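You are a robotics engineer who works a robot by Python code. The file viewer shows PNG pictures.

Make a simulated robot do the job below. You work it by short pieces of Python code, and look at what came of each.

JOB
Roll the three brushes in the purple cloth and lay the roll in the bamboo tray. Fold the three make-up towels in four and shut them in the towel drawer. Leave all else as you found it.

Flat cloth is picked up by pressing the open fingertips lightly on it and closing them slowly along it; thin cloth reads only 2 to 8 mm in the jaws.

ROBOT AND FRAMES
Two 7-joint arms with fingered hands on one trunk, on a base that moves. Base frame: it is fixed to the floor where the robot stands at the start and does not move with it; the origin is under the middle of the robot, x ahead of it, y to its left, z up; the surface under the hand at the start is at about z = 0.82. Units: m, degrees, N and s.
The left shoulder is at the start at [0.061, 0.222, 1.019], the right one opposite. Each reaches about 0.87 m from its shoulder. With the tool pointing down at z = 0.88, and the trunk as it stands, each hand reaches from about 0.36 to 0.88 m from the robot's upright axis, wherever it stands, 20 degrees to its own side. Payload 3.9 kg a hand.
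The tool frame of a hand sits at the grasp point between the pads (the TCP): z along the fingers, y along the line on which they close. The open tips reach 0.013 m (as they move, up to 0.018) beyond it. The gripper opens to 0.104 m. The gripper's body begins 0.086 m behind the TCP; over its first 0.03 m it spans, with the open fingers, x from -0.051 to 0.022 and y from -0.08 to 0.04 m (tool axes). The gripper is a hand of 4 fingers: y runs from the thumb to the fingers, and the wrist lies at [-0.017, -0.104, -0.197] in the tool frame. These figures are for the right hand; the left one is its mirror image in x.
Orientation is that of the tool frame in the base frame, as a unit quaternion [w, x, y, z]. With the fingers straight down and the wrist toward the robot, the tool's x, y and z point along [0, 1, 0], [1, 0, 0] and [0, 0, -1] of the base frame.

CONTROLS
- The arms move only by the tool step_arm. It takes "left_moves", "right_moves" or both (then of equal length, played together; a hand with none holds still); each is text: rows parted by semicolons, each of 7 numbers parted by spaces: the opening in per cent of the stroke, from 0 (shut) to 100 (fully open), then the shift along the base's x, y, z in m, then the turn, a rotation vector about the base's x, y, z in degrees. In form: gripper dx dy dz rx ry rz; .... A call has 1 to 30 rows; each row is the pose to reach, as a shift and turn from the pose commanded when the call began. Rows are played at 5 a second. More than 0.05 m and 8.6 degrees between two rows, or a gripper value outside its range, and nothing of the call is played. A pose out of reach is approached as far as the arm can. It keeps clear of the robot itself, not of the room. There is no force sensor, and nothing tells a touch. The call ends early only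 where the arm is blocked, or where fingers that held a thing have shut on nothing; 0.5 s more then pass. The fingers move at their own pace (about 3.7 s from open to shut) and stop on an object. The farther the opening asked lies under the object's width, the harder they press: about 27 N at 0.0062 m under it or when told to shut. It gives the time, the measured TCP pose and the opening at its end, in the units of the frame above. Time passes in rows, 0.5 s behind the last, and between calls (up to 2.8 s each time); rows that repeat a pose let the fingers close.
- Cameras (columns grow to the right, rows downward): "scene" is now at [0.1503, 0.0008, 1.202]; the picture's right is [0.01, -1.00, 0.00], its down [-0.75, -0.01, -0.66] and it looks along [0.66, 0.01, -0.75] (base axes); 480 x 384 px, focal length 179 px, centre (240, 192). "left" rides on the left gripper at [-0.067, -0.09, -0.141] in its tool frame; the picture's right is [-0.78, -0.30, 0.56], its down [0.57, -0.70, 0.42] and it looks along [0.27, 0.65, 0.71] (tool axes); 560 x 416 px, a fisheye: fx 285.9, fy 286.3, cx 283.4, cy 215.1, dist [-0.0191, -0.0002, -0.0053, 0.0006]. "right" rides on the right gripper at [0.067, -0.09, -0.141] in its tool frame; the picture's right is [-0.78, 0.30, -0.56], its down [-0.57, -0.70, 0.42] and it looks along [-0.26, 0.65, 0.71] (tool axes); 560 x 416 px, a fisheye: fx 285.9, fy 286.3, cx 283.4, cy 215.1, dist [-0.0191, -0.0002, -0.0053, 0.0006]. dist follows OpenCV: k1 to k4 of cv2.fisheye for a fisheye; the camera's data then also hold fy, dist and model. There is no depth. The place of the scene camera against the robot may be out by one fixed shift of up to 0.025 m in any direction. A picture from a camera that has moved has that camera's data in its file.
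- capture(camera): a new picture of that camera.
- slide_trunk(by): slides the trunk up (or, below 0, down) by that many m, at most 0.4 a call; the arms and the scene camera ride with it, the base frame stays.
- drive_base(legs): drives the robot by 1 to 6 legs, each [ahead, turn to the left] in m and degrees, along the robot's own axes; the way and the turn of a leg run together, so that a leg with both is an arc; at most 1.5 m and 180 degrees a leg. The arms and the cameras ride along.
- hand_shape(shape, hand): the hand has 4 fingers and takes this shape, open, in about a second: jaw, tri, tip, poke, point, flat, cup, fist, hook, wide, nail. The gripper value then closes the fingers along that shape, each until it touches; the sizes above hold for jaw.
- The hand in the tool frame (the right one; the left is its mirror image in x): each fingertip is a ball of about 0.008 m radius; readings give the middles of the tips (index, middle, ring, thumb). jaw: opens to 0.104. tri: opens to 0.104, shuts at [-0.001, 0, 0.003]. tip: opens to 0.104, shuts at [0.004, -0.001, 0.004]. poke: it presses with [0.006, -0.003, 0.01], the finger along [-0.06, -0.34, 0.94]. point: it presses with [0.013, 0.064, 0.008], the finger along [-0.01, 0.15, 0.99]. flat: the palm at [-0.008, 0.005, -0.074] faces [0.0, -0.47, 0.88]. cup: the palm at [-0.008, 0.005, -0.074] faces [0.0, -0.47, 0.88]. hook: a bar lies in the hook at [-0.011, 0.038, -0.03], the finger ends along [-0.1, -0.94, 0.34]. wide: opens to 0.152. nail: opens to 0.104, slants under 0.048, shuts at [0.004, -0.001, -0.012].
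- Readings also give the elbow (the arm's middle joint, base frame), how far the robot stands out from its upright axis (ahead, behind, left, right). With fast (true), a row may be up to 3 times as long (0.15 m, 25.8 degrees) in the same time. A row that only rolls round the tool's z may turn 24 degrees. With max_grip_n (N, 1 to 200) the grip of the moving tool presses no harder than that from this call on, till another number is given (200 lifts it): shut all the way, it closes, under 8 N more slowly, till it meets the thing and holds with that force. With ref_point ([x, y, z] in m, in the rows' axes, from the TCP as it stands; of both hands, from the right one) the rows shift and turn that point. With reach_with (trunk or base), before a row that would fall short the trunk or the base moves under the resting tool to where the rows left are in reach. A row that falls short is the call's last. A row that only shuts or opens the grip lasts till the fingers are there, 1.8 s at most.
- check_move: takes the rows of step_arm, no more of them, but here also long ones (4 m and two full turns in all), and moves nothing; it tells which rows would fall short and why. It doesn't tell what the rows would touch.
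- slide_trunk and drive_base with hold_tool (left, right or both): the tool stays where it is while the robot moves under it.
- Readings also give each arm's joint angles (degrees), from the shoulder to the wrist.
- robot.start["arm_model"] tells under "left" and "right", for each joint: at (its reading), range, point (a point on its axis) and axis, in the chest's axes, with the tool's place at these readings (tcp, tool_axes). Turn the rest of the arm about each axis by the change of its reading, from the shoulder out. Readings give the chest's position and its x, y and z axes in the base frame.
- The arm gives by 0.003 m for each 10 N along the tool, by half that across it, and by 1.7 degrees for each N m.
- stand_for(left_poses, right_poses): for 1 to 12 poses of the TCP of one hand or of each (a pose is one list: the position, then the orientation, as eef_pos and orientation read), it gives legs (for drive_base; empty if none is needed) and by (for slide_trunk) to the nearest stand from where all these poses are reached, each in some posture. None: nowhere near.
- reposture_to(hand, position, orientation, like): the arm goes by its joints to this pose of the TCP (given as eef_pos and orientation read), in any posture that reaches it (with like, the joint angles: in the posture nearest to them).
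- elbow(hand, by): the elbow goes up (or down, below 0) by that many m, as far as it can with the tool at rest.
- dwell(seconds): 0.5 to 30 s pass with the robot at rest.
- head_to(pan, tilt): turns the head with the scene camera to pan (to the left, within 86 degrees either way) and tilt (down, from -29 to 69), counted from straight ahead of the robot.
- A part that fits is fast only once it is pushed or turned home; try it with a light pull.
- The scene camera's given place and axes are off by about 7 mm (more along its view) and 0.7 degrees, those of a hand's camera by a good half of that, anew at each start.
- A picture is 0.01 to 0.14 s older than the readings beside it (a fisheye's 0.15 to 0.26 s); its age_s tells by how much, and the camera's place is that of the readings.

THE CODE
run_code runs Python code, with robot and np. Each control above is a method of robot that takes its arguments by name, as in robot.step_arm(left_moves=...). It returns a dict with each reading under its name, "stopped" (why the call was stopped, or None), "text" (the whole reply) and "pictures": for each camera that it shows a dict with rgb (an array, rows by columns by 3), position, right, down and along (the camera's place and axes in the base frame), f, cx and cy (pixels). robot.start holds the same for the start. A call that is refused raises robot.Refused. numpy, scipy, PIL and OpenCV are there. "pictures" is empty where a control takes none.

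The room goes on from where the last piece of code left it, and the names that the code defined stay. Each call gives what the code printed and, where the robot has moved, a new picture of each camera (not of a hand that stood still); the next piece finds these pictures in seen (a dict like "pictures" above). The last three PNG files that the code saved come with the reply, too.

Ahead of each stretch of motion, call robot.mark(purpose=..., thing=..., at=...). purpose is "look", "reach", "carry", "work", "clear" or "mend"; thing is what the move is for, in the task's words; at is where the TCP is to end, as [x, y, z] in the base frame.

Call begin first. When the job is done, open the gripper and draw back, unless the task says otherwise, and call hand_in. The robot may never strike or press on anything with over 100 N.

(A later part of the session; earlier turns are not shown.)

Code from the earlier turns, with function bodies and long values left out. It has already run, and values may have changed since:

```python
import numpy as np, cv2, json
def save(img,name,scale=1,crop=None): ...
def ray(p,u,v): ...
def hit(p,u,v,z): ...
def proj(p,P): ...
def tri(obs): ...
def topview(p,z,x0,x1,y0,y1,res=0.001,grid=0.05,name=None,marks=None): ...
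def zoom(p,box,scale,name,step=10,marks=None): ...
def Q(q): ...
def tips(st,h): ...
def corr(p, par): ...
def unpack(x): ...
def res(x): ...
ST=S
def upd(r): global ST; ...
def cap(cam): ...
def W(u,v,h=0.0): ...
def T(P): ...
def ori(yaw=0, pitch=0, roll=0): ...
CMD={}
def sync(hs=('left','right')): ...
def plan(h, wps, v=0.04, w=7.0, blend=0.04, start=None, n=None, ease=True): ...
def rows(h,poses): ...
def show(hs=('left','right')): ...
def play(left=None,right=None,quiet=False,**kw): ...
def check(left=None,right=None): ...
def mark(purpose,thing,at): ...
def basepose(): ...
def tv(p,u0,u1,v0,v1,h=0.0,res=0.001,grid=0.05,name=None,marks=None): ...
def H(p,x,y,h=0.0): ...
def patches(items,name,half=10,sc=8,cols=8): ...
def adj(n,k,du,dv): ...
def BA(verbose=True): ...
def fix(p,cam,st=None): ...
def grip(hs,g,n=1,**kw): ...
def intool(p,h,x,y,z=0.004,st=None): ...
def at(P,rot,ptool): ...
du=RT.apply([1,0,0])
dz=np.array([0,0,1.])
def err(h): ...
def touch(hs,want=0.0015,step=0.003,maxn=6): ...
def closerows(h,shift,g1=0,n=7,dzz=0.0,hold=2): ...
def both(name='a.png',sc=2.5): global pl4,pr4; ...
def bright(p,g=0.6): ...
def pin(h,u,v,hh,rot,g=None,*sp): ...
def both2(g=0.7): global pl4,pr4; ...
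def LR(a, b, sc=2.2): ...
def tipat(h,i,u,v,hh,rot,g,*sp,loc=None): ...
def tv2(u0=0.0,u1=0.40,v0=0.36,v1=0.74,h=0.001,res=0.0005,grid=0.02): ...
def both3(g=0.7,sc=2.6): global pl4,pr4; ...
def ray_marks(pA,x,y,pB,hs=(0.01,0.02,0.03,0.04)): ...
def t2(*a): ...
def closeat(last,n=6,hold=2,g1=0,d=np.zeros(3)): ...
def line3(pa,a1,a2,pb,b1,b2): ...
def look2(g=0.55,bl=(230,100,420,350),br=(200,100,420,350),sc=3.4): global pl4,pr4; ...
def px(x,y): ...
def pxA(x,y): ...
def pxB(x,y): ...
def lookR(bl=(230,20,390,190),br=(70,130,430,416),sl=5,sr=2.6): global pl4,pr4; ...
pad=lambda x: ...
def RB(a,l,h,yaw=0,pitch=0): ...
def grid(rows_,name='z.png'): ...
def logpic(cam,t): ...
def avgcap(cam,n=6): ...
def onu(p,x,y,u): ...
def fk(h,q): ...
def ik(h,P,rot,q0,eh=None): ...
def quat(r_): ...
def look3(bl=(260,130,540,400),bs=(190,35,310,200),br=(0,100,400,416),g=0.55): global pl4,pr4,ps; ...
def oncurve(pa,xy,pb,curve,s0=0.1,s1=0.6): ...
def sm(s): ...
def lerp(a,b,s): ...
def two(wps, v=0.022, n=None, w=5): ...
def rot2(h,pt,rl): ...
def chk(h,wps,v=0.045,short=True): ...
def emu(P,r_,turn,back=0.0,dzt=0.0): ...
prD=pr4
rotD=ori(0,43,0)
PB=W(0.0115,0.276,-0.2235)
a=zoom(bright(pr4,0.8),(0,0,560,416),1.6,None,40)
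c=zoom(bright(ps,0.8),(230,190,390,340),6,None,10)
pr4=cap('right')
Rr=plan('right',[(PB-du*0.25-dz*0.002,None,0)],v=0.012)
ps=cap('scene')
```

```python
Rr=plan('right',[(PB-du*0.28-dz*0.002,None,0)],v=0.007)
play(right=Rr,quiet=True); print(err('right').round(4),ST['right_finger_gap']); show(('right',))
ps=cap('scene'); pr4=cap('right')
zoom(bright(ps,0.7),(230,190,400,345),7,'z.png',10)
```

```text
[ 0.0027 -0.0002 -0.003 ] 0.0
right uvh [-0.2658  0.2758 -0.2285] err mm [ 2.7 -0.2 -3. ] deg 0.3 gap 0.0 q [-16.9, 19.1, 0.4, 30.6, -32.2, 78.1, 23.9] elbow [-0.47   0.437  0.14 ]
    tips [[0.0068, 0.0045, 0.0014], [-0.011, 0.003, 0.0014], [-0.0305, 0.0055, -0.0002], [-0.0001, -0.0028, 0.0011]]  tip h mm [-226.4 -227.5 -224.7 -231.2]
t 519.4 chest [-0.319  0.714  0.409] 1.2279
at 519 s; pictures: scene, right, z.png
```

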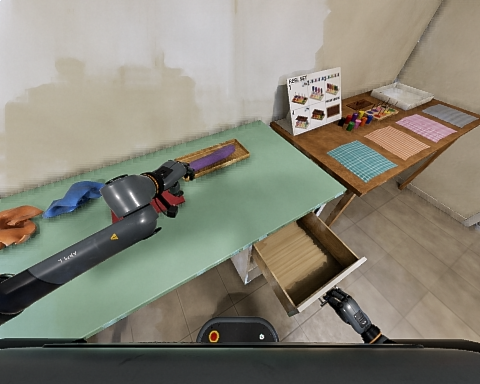

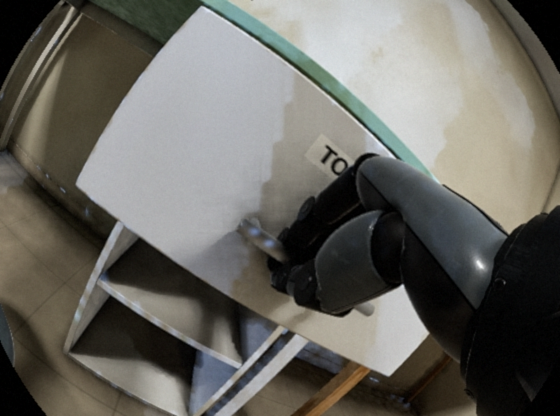

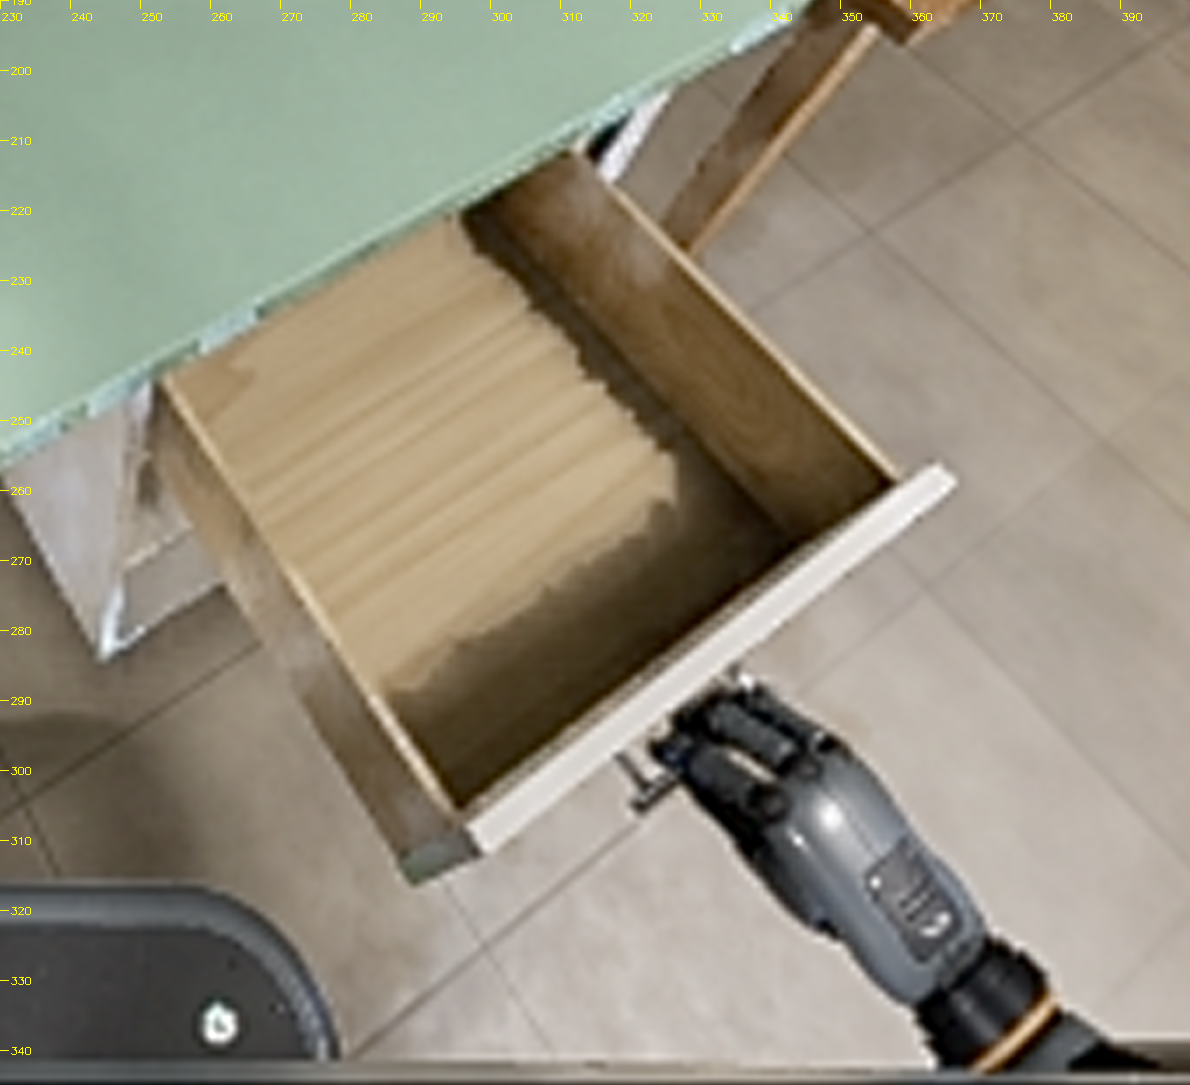

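```python
P0=np.array(ST['right_eef_pos'])+dz*0.002-du*0.002
Rr=plan('right',[(P0,None,28,0.005)],n=3)
Rr+=[Rr[-1]]
Rr+=plan('right',[(P0-rotD.apply([0,0,1])*0.05,None,32,0.018),(W(-0.305,0.25,-0.07),ori(-10,32,0),45),(W(-0.13,0.22,0.04),ori(-8,18,0),55)],v=0.04,start=Rr[-1])
R2=plan('right',[(W(0.12,0.33,0.14),ori(15,8,0),70)],start=Rr[-1],v=0.04)
r=check(right=Rr+R2)
if 'every row' in r['text']:
    mark('clear','towel drawer',Rr[-1][0])
    play(right=Rr)
    ps=cap('scene'); pr4=cap('right'); prD2=pr4; psD2=ps
    zoom(bright(pr4,0.6),(0,100,560,416),2.8,'z.png',20)
```

```text
check: every row is in reach
right fingertips at the last pose, as now bent (base frame): [[0.561, 0.138, 0.958], [0.56, 0.12, 0.957], [0.564, 0.102, 0.96], [0.553, 0.131, 0.958]]
right uvh [-0.1303  0.2204  0.0399] err mm [-0.3  0.4 -0.1] deg 0.2 gap 0.0565 q [-40.7, 73.1, -4.3, 114.6, -52.4, 5.0, 108.0] elbow [-0.59   0.303  0.347]
    tips [[0.0103, 0.0364, 0.0039], [-0.0104, 0.0359, 0.0041], [-0.0324, 0.0356, -0.0001], [-0.0002, -0.0372, 0.0024]]  tip h mm [47.4 47.1 51.1 26.1]
t 524.5 chest [-0.32   0.716  0.409] 1.2277
at 524 s; pictures: scene, right, z.png
```

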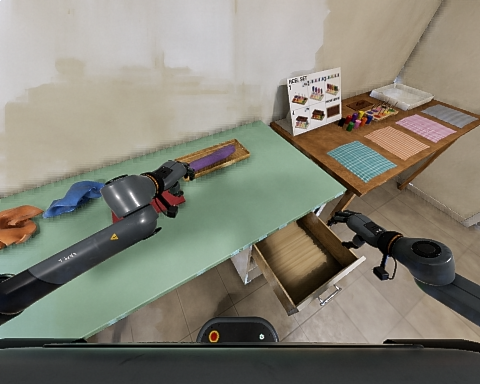

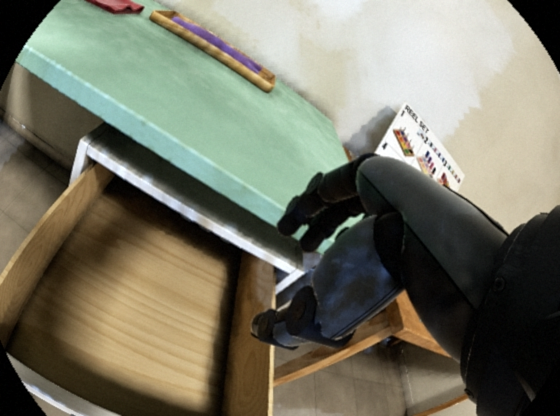

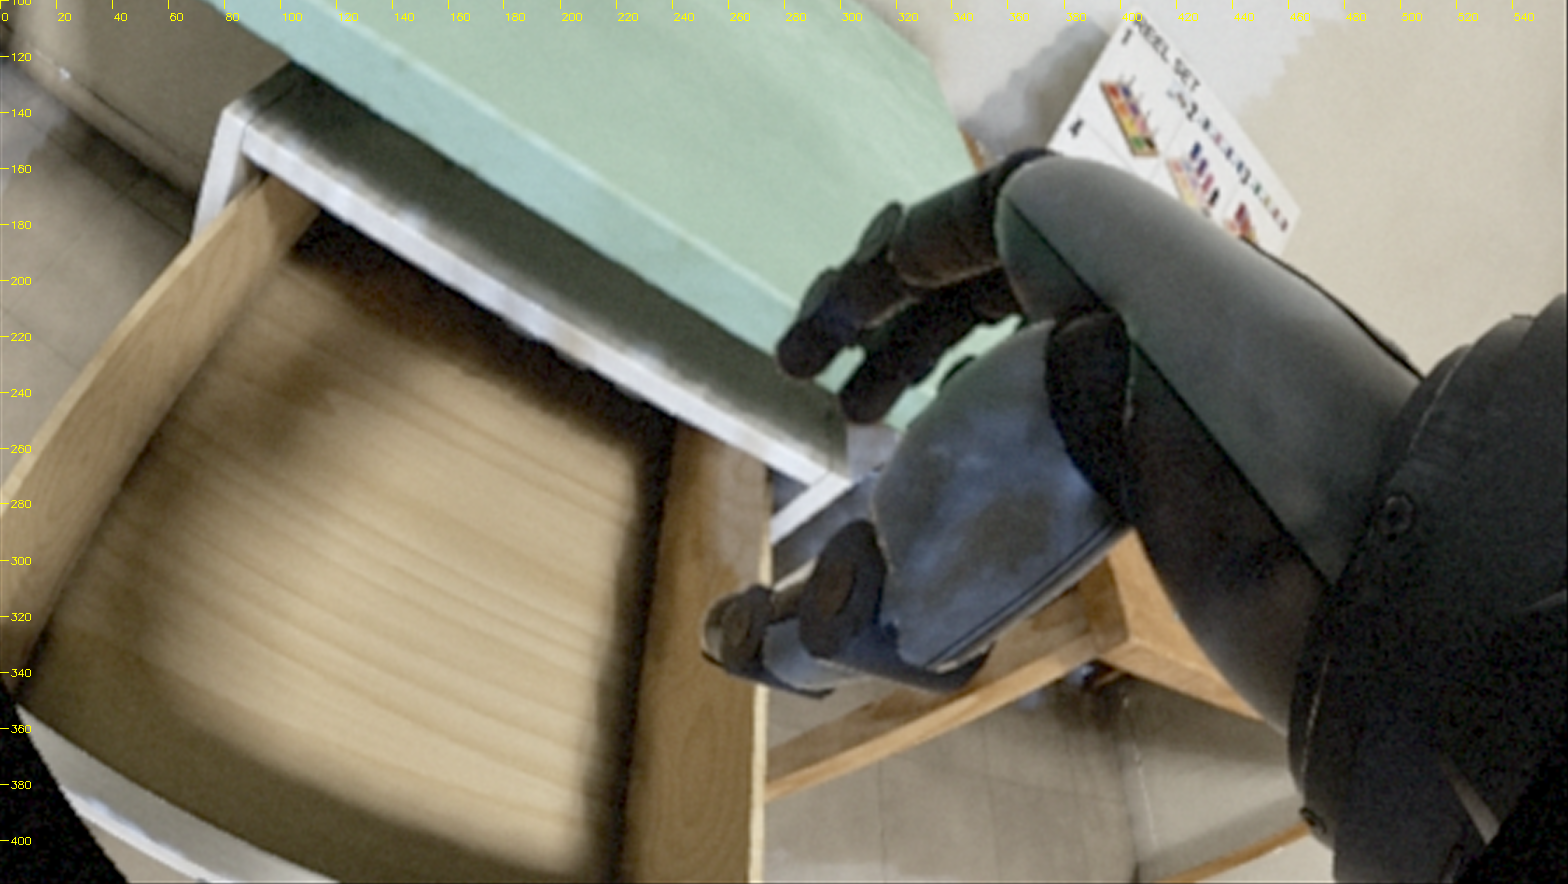

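```python
def ln(pa,xys,pb,curve):
    for xy in xys:
        X,e=oncurve(pa,xy,pb,curve,0.1,0.8); print('  ',xy,X.round(3),round(e,1))
print('right wall top'); ln(prD2,[(273,290),(271,360),(270,410)],psD2,[(312,211),(317,216),(357,258)])
print('right wall/floor'); ln(prD2,[(236,280),(228,340),(223,400)],psD2,[(297,220),(300,223),(343,267)])
print('left wall top'); ln(prD2,[(80,178),(45,218),(10,265)],psD2,[(252,242),(254,245),(295,304)])
for h in (-0.26,-0.27): print('left wall/floor',h,[H(prD2,*xy,h).round(3) for xy in [(90,207),(55,255),(15,332)]])
print('cab top',[onu(prD2,*xy,0.043).round(3) for xy in [(81,139),(88,153),(295,275),(305,270)]])
print('table edge',[H(prD2,*xy,0.0).round(3) for xy in [(140,119),(220,171),(280,213)]])
print('panel top',[H(psD2,*xy,-0.116).round(3) for xy in [(296.5,307),(298.5,312),(363.5,256),(366.5,259)]],[H(prD2,*xy,-0.116).round(3) for xy in [(30,388),(70,412)]])
a=tv(bright(prD2,0.6),-0.28,0.14,0.05,0.48,h=-0.268,res=0.0006,grid=0.02); b=tv(bright(psD2,0.6),-0.28,0.14,0.05,0.48,h=-0.268,res=0.0006,grid=0.02); grid([[a,b]],'t0.png')
```

```text
right wall top
   (273, 290) [ 0.045  0.081 -0.165] 1.5
   (271, 360) [ 0.06  -0.115 -0.435] 0.4
   (270, 410) [-0.072 -0.142 -0.47 ] 0.8
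right wall/floor
   (236, 280) [ 0.067  0.131 -0.208] 5.5
   (228, 340) [ 0.092  0.002 -0.466] 0.1
   (223, 400) [-0.086  0.017 -0.425] 0.1
left wall top
   (80, 178) [ 0.045  0.436 -0.162] 0.0
   (45, 218) [-0.049  0.435 -0.16 ] 0.4
   (10, 265) [-0.133  0.432 -0.153] 0.3
left wall/floor -0.26 [array([ 0.092,  0.422, -0.26 ]), array([-0.031,  0.423, -0.26 ]), array([-0.173,  0.419, -0.26 ])]
left wall/floor -0.27 [array([ 0.1  ,  0.425, -0.27 ]), array([-0.025,  0.425, -0.27 ]), array([-0.171,  0.422, -0.27 ])]
cab top [array([ 0.043,  0.451, -0.098]), array([ 0.043,  0.434, -0.111]), array([ 0.043,  0.08 , -0.11 ]), array([ 0.043,  0.075, -0.092])]
table edge [array([ 0.001,  0.371, -0.   ]), array([-0.   ,  0.272, -0.   ]), array([-0.006,  0.195, -0.   ])]
panel top [array([-0.228,  0.441, -0.116]), array([-0.242,  0.445, -0.116]), array([-0.227,  0.102, -0.116]), array([-0.24 ,  0.102, -0.116])] [array([-0.237,  0.348, -0.116]), array([-0.239,  0.31 , -0.116])]
at 524 s; pictures: t0.png
```

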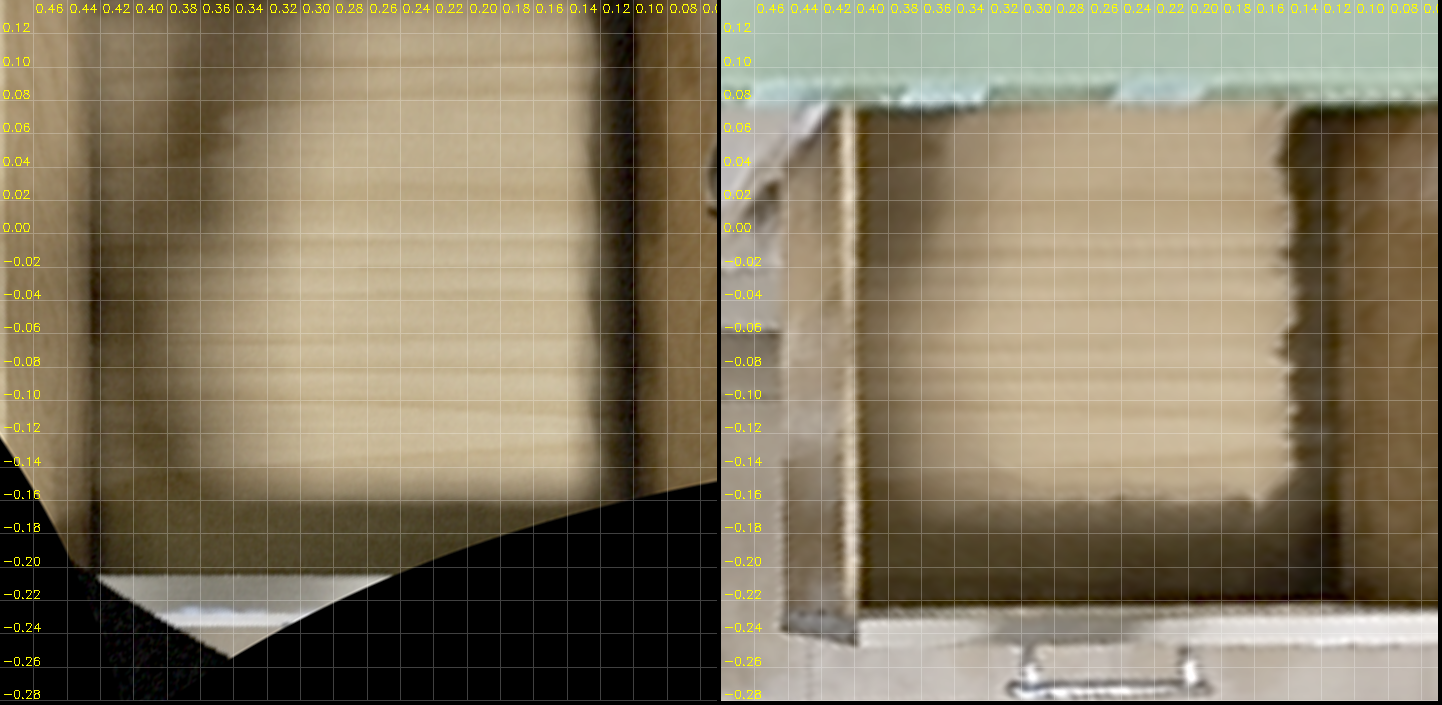

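```python
mark('reach','red make-up towel',W(0.335,0.747,0.02))
Rr=plan('right',[(W(-0.03,0.28,0.12),ori(0,14,0),70),(W(0.11,0.35,0.14),ori(12,6,0),80)],v=0.045)
r=check(right=Rr)
if 'every row' in r['text']:
    play(right=Rr,quiet=True)
    r=upd(robot.drive_base(legs=[[0,29.0]])); print(r['stopped']); sync(); print(basepose()); show()
    rotP=ori(90,1.2,0)
    Rr=plan('right',[(W(0.338,0.745,0.075),rotP,75)],v=0.04)
    r=check(right=Rr+plan('right',[(W(0.338,0.745,0.02),None,None)],start=Rr[-1]))
    if 'every row' in r['text']:
        play(right=Rr)
        ps=cap('scene'); pr4=cap('right'); pl4=cap('left')
        a=tv(bright(pl4,0.7),0.22,0.45,0.57,0.93,h=0.008,res=0.0005,grid=0.02); b=tv(bright(pr4,0.7),0.22,0.45,0.57,0.93,h=0.008,res=0.0005,grid=0.02)
        grid([[a,b]],'z.png')
```

```text
check: every row is in reach
right fingertips at the last pose, as now bent (base frame): [[0.585, 0.164, 0.959], [0.586, 0.143, 0.959], [0.587, 0.121, 0.963], [0.513, 0.151, 0.952]]
None
(np.float64(-0.31940525617080545), np.float64(0.7159299702697618), np.float64(-1.1812296077752826))
left uvh [0.2037 0.8789 0.1409] err mm [0. 0. 0.] deg 0.0 gap 0.042 q [2.7, 58.5, -32.8, 134.2, 4.4, -51.3, 45.1] elbow [-0.204  1.175  0.246]
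    tips [[-0.009, 0.0277, 0.0026], [0.0103, 0.0276, 0.0038], [0.0318, 0.0281, 0.0008], [0.0002, -0.0292, 0.0035]]  tip h mm [147.1 148.4 154.2 127.4]
right uvh [0.233  0.6026 0.1396] err mm [0. 0. 0.] deg 0.0 gap 0.0832 q [62.7, 73.9, -80.0, 123.0, 50.5, -33.6, 40.1] elbow [-0.076  0.252  0.411]
    tips [[0.0107, 0.0486, 0.0044], [-0.0109, 0.0491, 0.0042], [-0.0342, 0.0495, -0.0001], [0.001, -0.0501, 0.0034]]  tip h mm [140.5 140.6 144.8 130.9]
t 529.3 chest [-0.319  0.716  0.409] 1.2281
check: every row is in reach
right fingertips at the last pose, as now bent (base frame): [[0.837, 0.554, 0.836], [0.859, 0.55, 0.836], [0.881, 0.546, 0.84], [0.831, 0.454, 0.835]]
right uvh [0.3377 0.7458 0.0755] err mm [-0.3  0.8  0.5] deg 0.4 gap 0.079 q [74.7, 19.4, -69.5, 47.2, 112.0, -60.1, -61.6] elbow [0.048 0.486 0.355]
    tips [[0.0109, 0.0473, 0.0035], [-0.0111, 0.0476, 0.0047], [-0.0333, 0.0468, -0.0005], [-0.0001, -0.0471, 0.0026]]  tip h mm [73.3 72.  77.1 71.7]
t 531.6 chest [-0.32   0.715  0.409] 1.2281
at 532 s; pictures: scene, right, left, z.png
```

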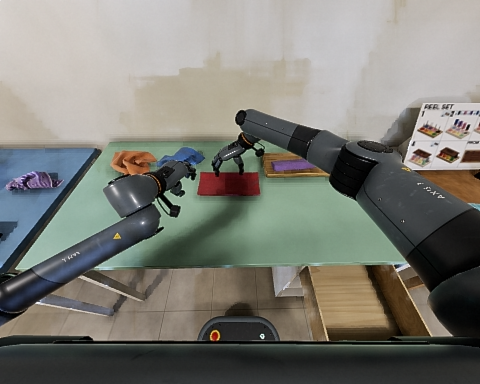

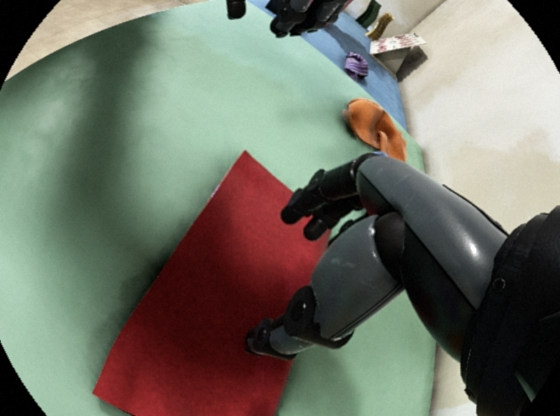

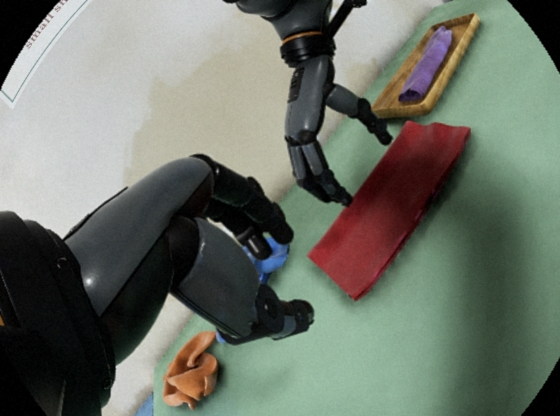

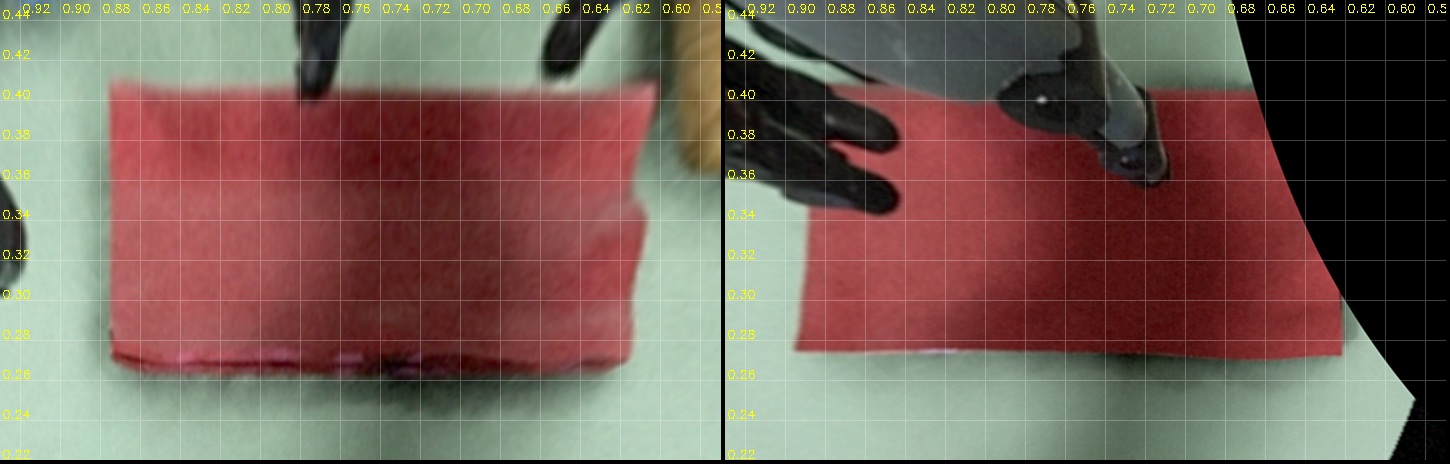

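```python
zoom(bright(pl4,0.6),(300,110,480,310),5,'z.png',10,marks=[proj(pl4,t) for t in tips(ST,'right')])
for h in (0.012,0.016,0.02):
    a=H(pr4,245.5,150,h); b=H(pr4,93,393,h); print(h,a.round(4),b.round(4),round(np.linalg.norm(a-b),4),((a+b)/2).round(4))
for h in (0.006,0.01):
    a=H(pl4,355,299,h); b=H(pl4,470.5,129,h); print(h,a.round(4),b.round(4),round(np.linalg.norm(a-b),4),((a+b)/2).round(4))
```

```text
0.012 [0.2757 0.891  0.012 ] [0.2732 0.6227 0.012 ] 0.2683 [0.2745 0.7569 0.012 ]
0.016 [0.2756 0.8863 0.016 ] [0.2731 0.6233 0.016 ] 0.263 [0.2744 0.7548 0.016 ]
0.02 [0.2755 0.8816 0.02  ] [0.2731 0.6238 0.02  ] 0.2577 [0.2743 0.7527 0.02  ]
0.006 [0.2741 0.8733 0.006 ] [0.2698 0.6166 0.006 ] 0.2568 [0.2719 0.745  0.006 ]
0.01 [0.2701 0.8729 0.01  ] [0.2659 0.6207 0.01  ] 0.2523 [0.268  0.7468 0.01  ]
at 532 s; pictures: z.png
```

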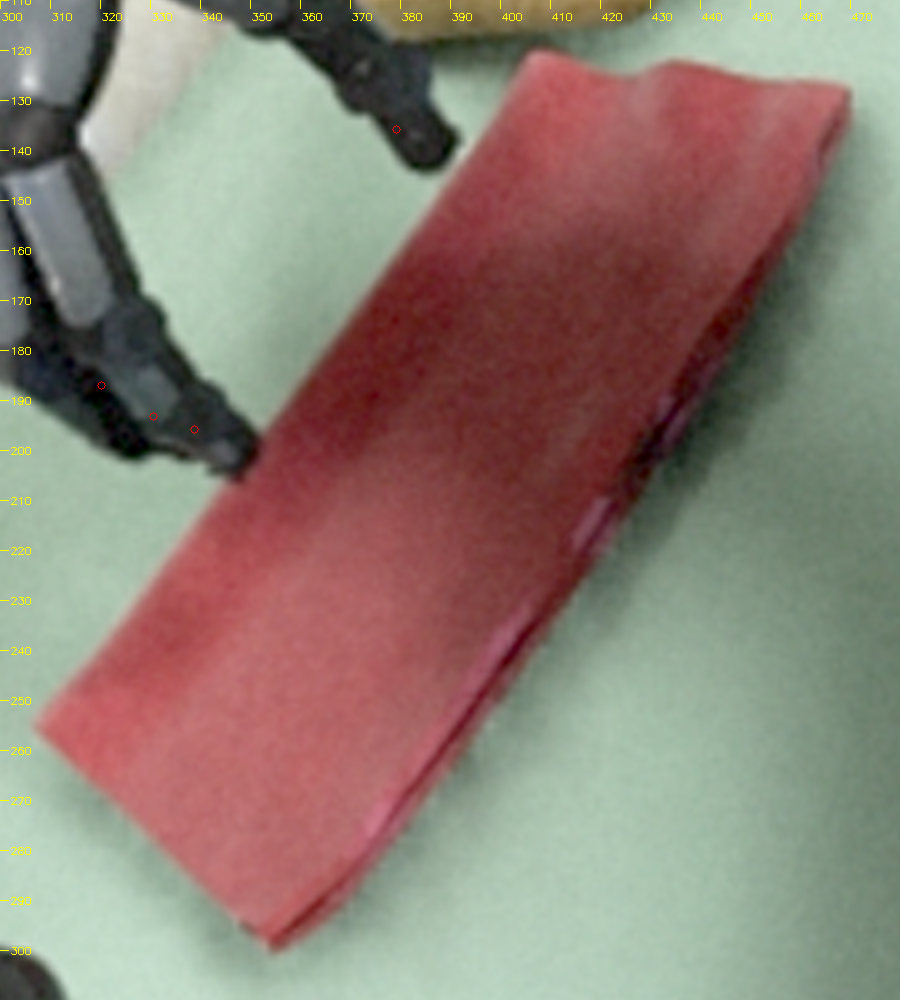

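```python
Rr=plan('right',[(W(0.338,0.750,0.04),rotP,75),(W(0.338,0.750,0.027),rotP,75,0.008)],v=0.025)
play(right=Rr,quiet=True); print(err('right').round(4))
touch(['right'],want=0.002,step=0.003)
show(('right',))
pl4=cap('left'); pr4=cap('right')
a=zoom(bright(pl4,0.6),(290,100,490,310),4,None,10); b=zoom(bright(pr4,0.6),(40,60,420,416),2.4,None,20); grid([[a,b]],'z.png')
```

```text
[-0.0002  0.001   0.0001]
{'right': (np.float64(25.0), np.float64(1.0))}
{'right': (np.float64(24.6), np.float64(1.6))}
right uvh [0.3379 0.7509 0.0246] err mm [-0.1  0.9  1.6] deg 0.2 gap 0.0785 q [73.0, 8.4, -65.7, 29.0, 110.2, -61.0, -71.6] elbow [0.04  0.537 0.335]
    tips [[0.0114, 0.0461, 0.0044], [-0.0111, 0.0476, 0.0047], [-0.0333, 0.0468, -0.0005], [0.0, -0.0484, 0.0026]]  tip h mm [21.3 21.  26.2 20.8]
t 534.1 chest [-0.32   0.716  0.409] 1.2281
at 534 s; pictures: scene, right, z.png
```

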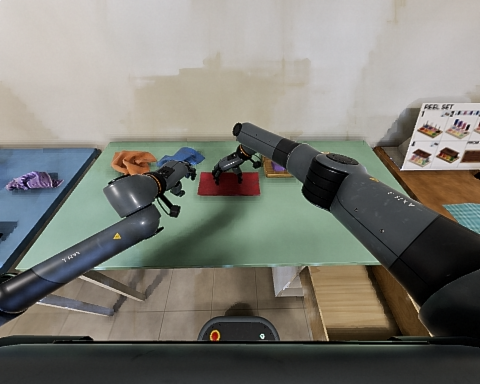

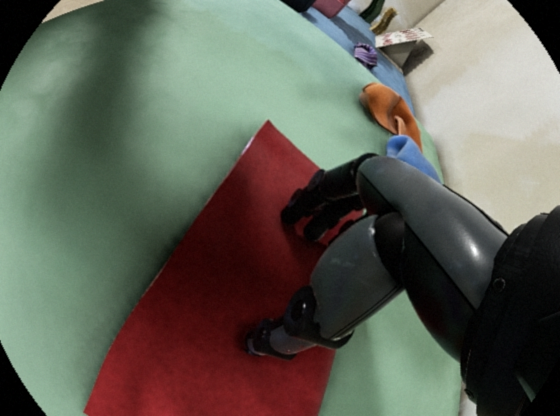

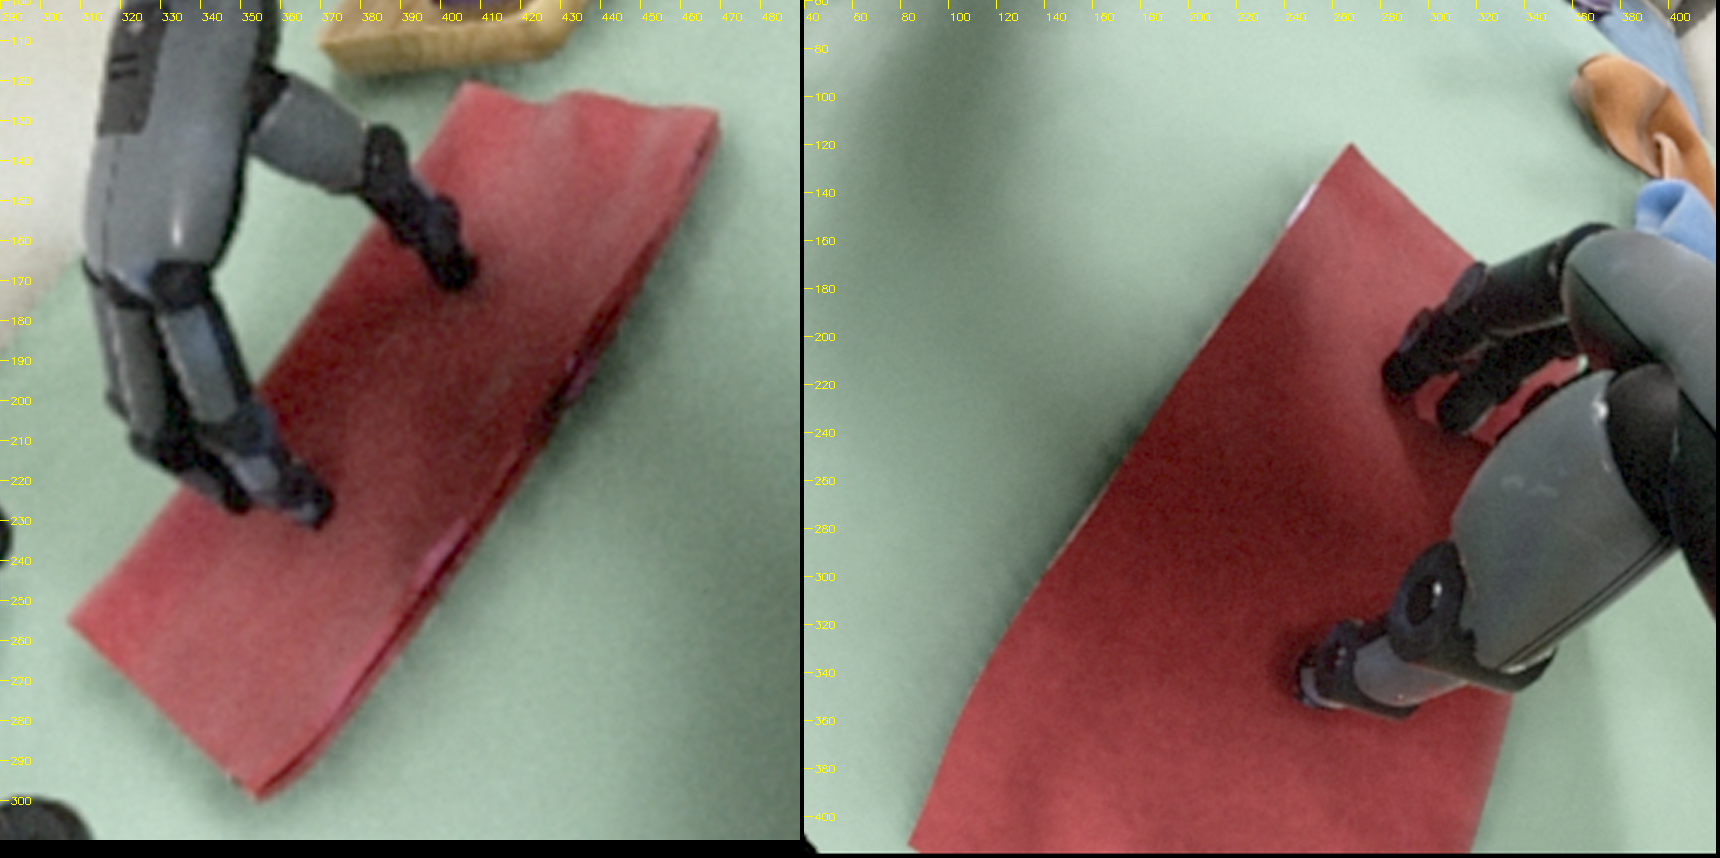

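```python
print([H(pl4,*xy,0.008).round(3) for xy in [(403,170),(366,230),(338,284),(440,123)]])
mark('work','red make-up towel',CMD['right'][0])
play(right=closerows('right',0,g1=42,n=6,hold=0),max_grip_n=22)
pl4=cap('left'); pr4=cap('right')
a=zoom(bright(pl4,0.6),(290,100,490,310),4,None,10); b=zoom(bright(pr4,0.6),(40,60,420,416),2.4,None,20); grid([[a,b]],'z.png')
```

```text
[array([0.341, 0.702, 0.008]), array([0.332, 0.8  , 0.008]), array([0.311, 0.874, 0.008]), array([0.328, 0.609, 0.008])]
right uvh [0.3381 0.7504 0.025 ] err mm [0.1 0.4 2. ] deg 0.3 gap 0.0462 q [73.0, 8.4, -65.7, 29.0, 110.2, -61.0, -71.6] elbow [0.04  0.536 0.335]
    tips [[0.0097, 0.0308, 0.0037], [-0.0115, 0.0305, 0.0051], [-0.032, 0.0266, 0.0005], [-0.0008, -0.0329, 0.0025]]  tip h mm [22.1 20.7 25.1 21.6]
t 537.4 chest [-0.32   0.716  0.409] 1.2281
at 538 s; pictures: scene, right, z.png
```

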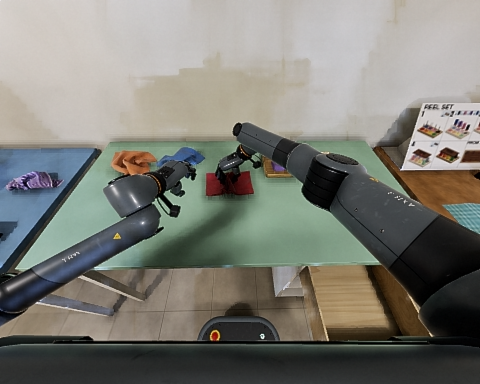

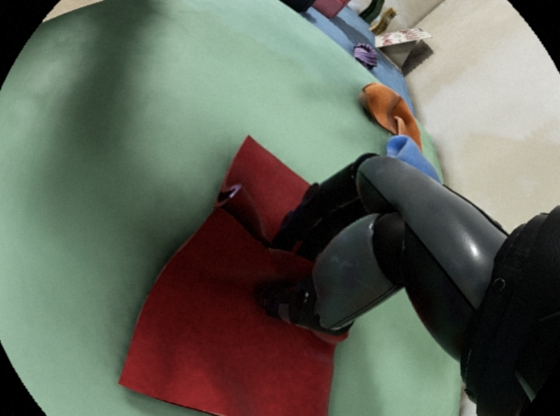

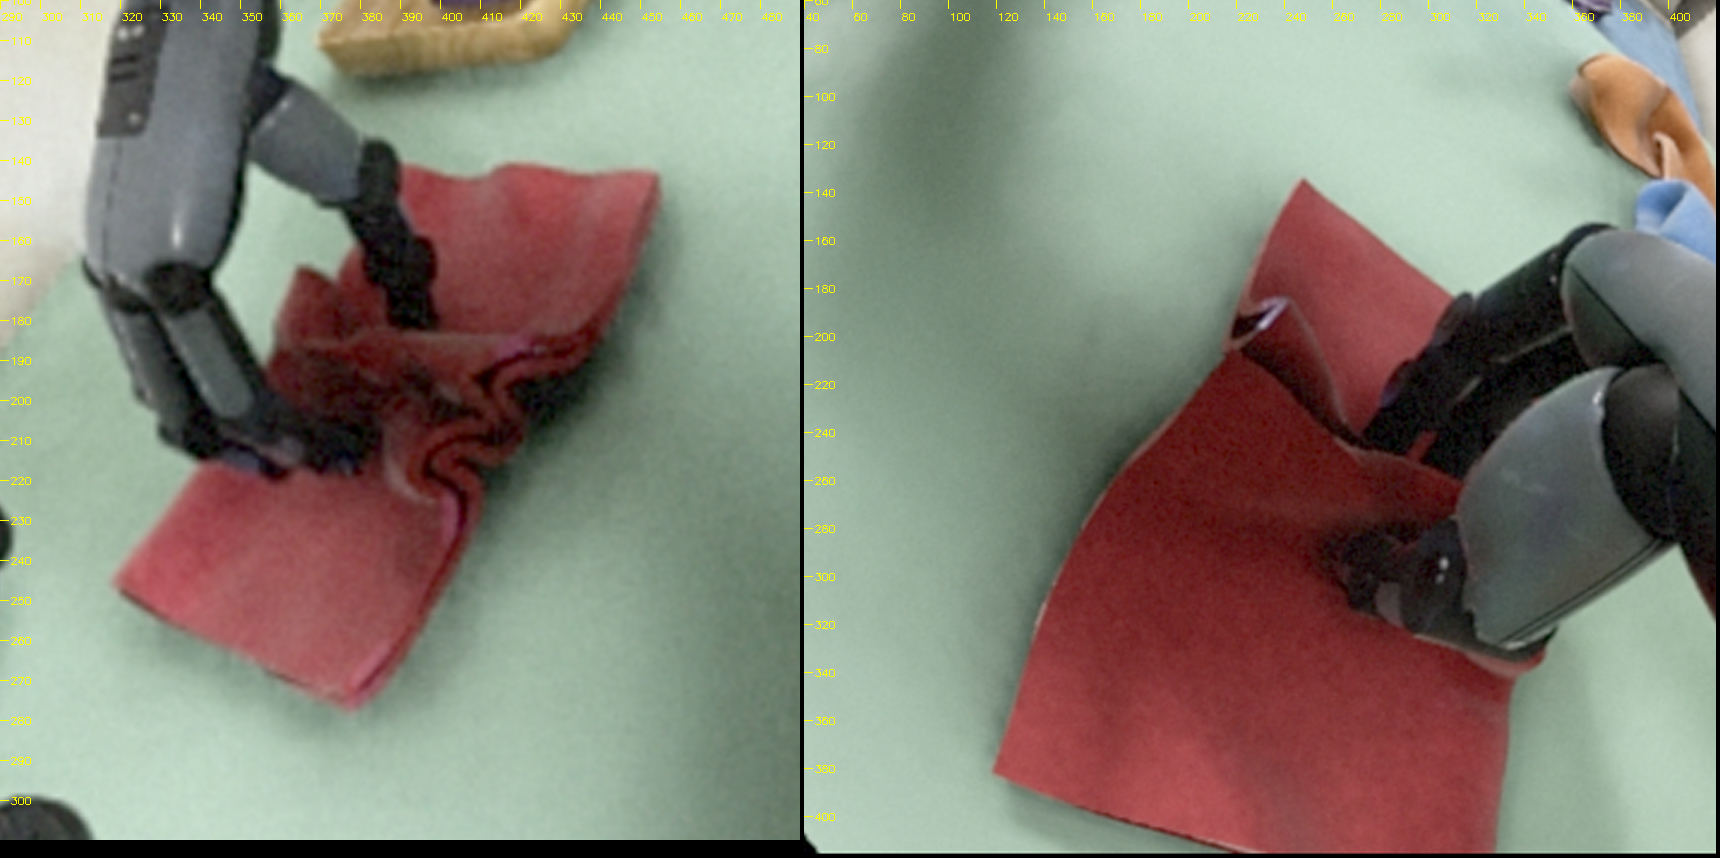

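```python
play(right=closerows('right',0,g1=0,n=7,hold=2))
Rr=plan('right',[(W(0.335,0.748,0.06),rotP,0,0.012),(W(0.30,0.73,0.17),ori(85,1,0),0)],v=0.025)
if ST['right_finger_gap']>0.004:
    mark('carry','red make-up towel',Rr[-1][0])
    play(right=Rr)
pl4=cap('left'); pr4=cap('right'); ps=cap('scene')
a=zoom(bright(pl4,0.6),(240,0,480,240),3.6,None,20); b=zoom(bright(pr4,0.6),(100,120,420,416),2.9,None,20); c=zoom(bright(ps,0.6),(200,120,290,200),8,None,10); grid([[a,b],[c]],'z.png')
```

```text
right uvh [0.338  0.7512 0.0246] err mm [-0.   1.2  1.6] deg 0.5 gap 0.0164 q [72.9, 8.4, -65.6, 29.0, 110.3, -61.0, -71.7] elbow [0.04  0.536 0.334]
    tips [[0.0081, 0.0162, 0.0042], [-0.0108, 0.0169, 0.0043], [-0.0309, 0.0127, 0.0008], [0.0009, -0.0079, 0.0008]]  tip h mm [20.9 20.7 24.1 23.6]
t 541.2 chest [-0.32   0.716  0.409] 1.2281
right uvh [0.2996 0.7302 0.1699] err mm [-0.4  0.2 -0.1] deg 0.2 gap 0.0126 q [79.4, 39.7, -73.0, 79.9, 110.5, -55.1, -38.6] elbow [0.039 0.397 0.41 ]
    tips [[0.0081, 0.0162, 0.0042], [-0.0114, 0.0154, 0.004], [-0.03, 0.0099, 0.0007], [0.0017, -0.0082, 0.001]]  tip h mm [166.  166.1 169.3 168.8]
t 543.7 chest [-0.319  0.716  0.409] 1.2282
at 546 s; pictures: scene, right, z.png
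```

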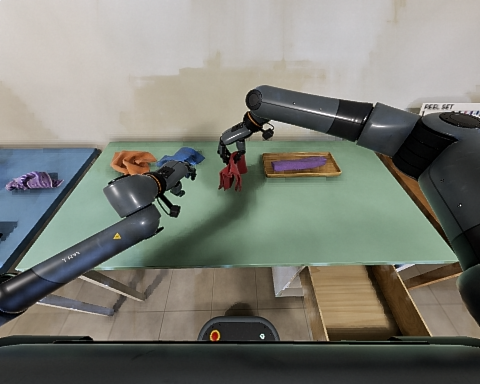

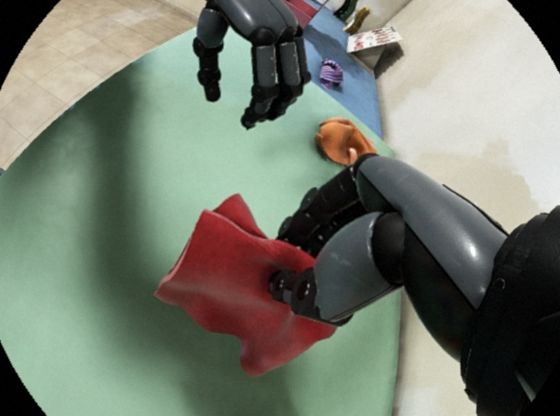

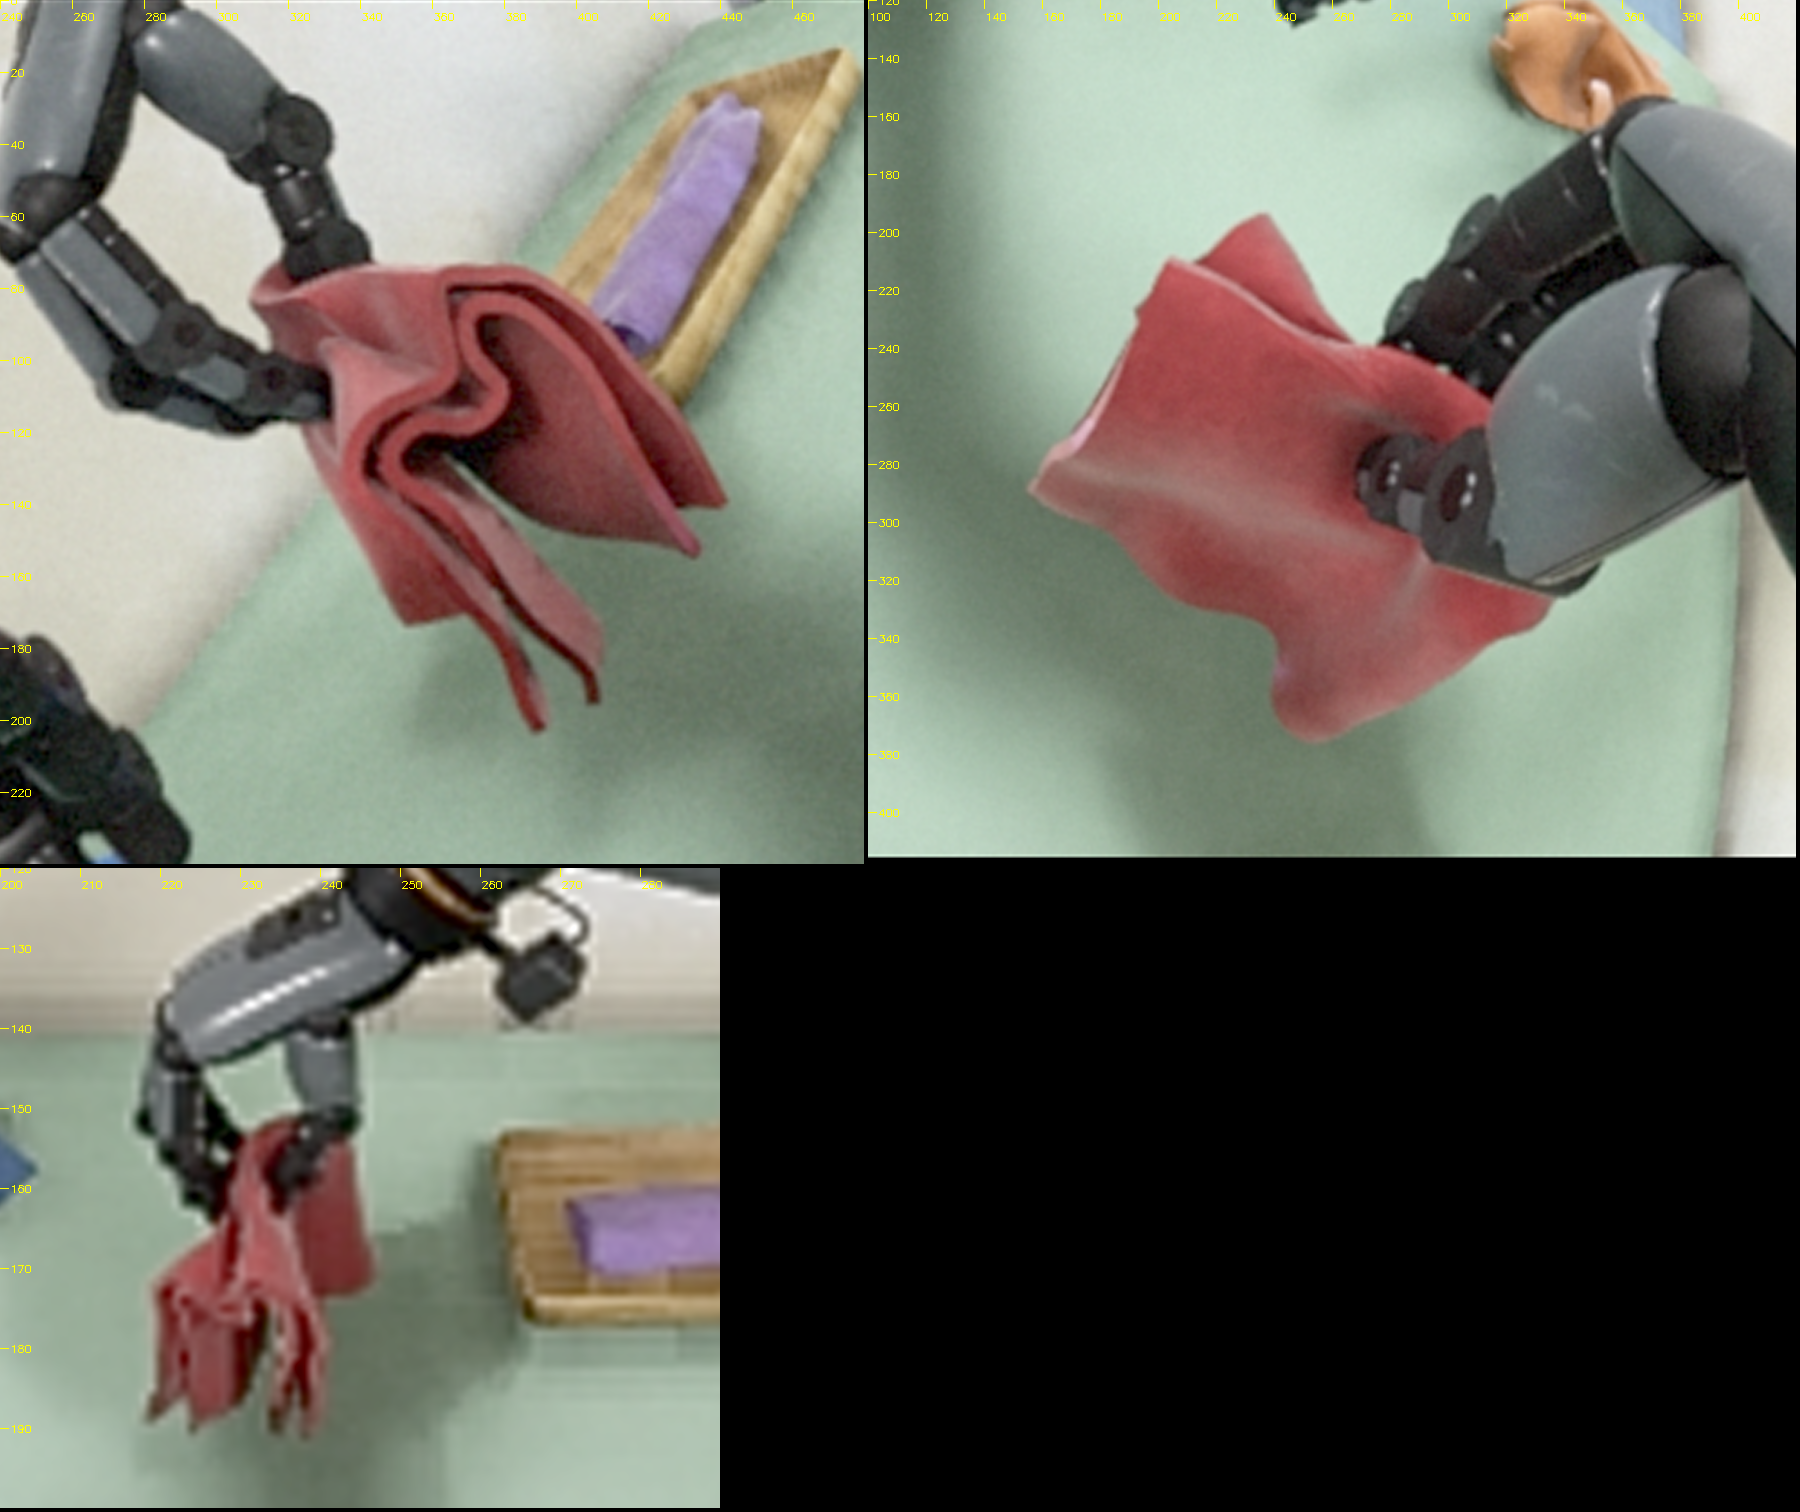

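```python
Rr=plan('right',[(W(0.28,0.66,0.20),ori(40,0,80),0)],v=0.03,w=7)
r=check(right=Rr)
if 'every row' in r['text']:
    mark('carry','red make-up towel',Rr[-1][0])
    play(right=Rr)
pl4=cap('left'); pr4=cap('right'); ps=cap('scene')
a=zoom(bright(pl4,0.6),(220,0,460,200),3.6,None,20); b=zoom(bright(pr4,0.6),(140,120,420,416),2.9,None,20); c=zoom(bright(ps,0.6),(210,120,300,200),8,None,10); grid([[a,b],[c]],'z.png')
```

```text
check: every row is in reach
right fingertips at the last pose, as now bent (base frame): [[0.78, 0.442, 1.026], [0.781, 0.439, 1.008], [0.779, 0.431, 0.989], [0.761, 0.426, 1.02]]
right uvh [0.28   0.6606 0.1996] err mm [-0.   0.6 -0.4] deg 0.3 gap 0.0115 q [52.6, 37.9, -41.0, 58.4, 141.1, -73.4, -4.3] elbow [-0.006  0.364  0.298]
    tips [[0.0072, 0.0135, 0.0045], [-0.0114, 0.0154, 0.004], [-0.0294, 0.0103, 0.0008], [-0.0027, -0.0071, 0.0011]]  tip h mm [205.9 187.6 170.5 196.8]
t 549.9 chest [-0.319  0.716  0.409] 1.2282
at 551 s; pictures: scene, right, z.png
```

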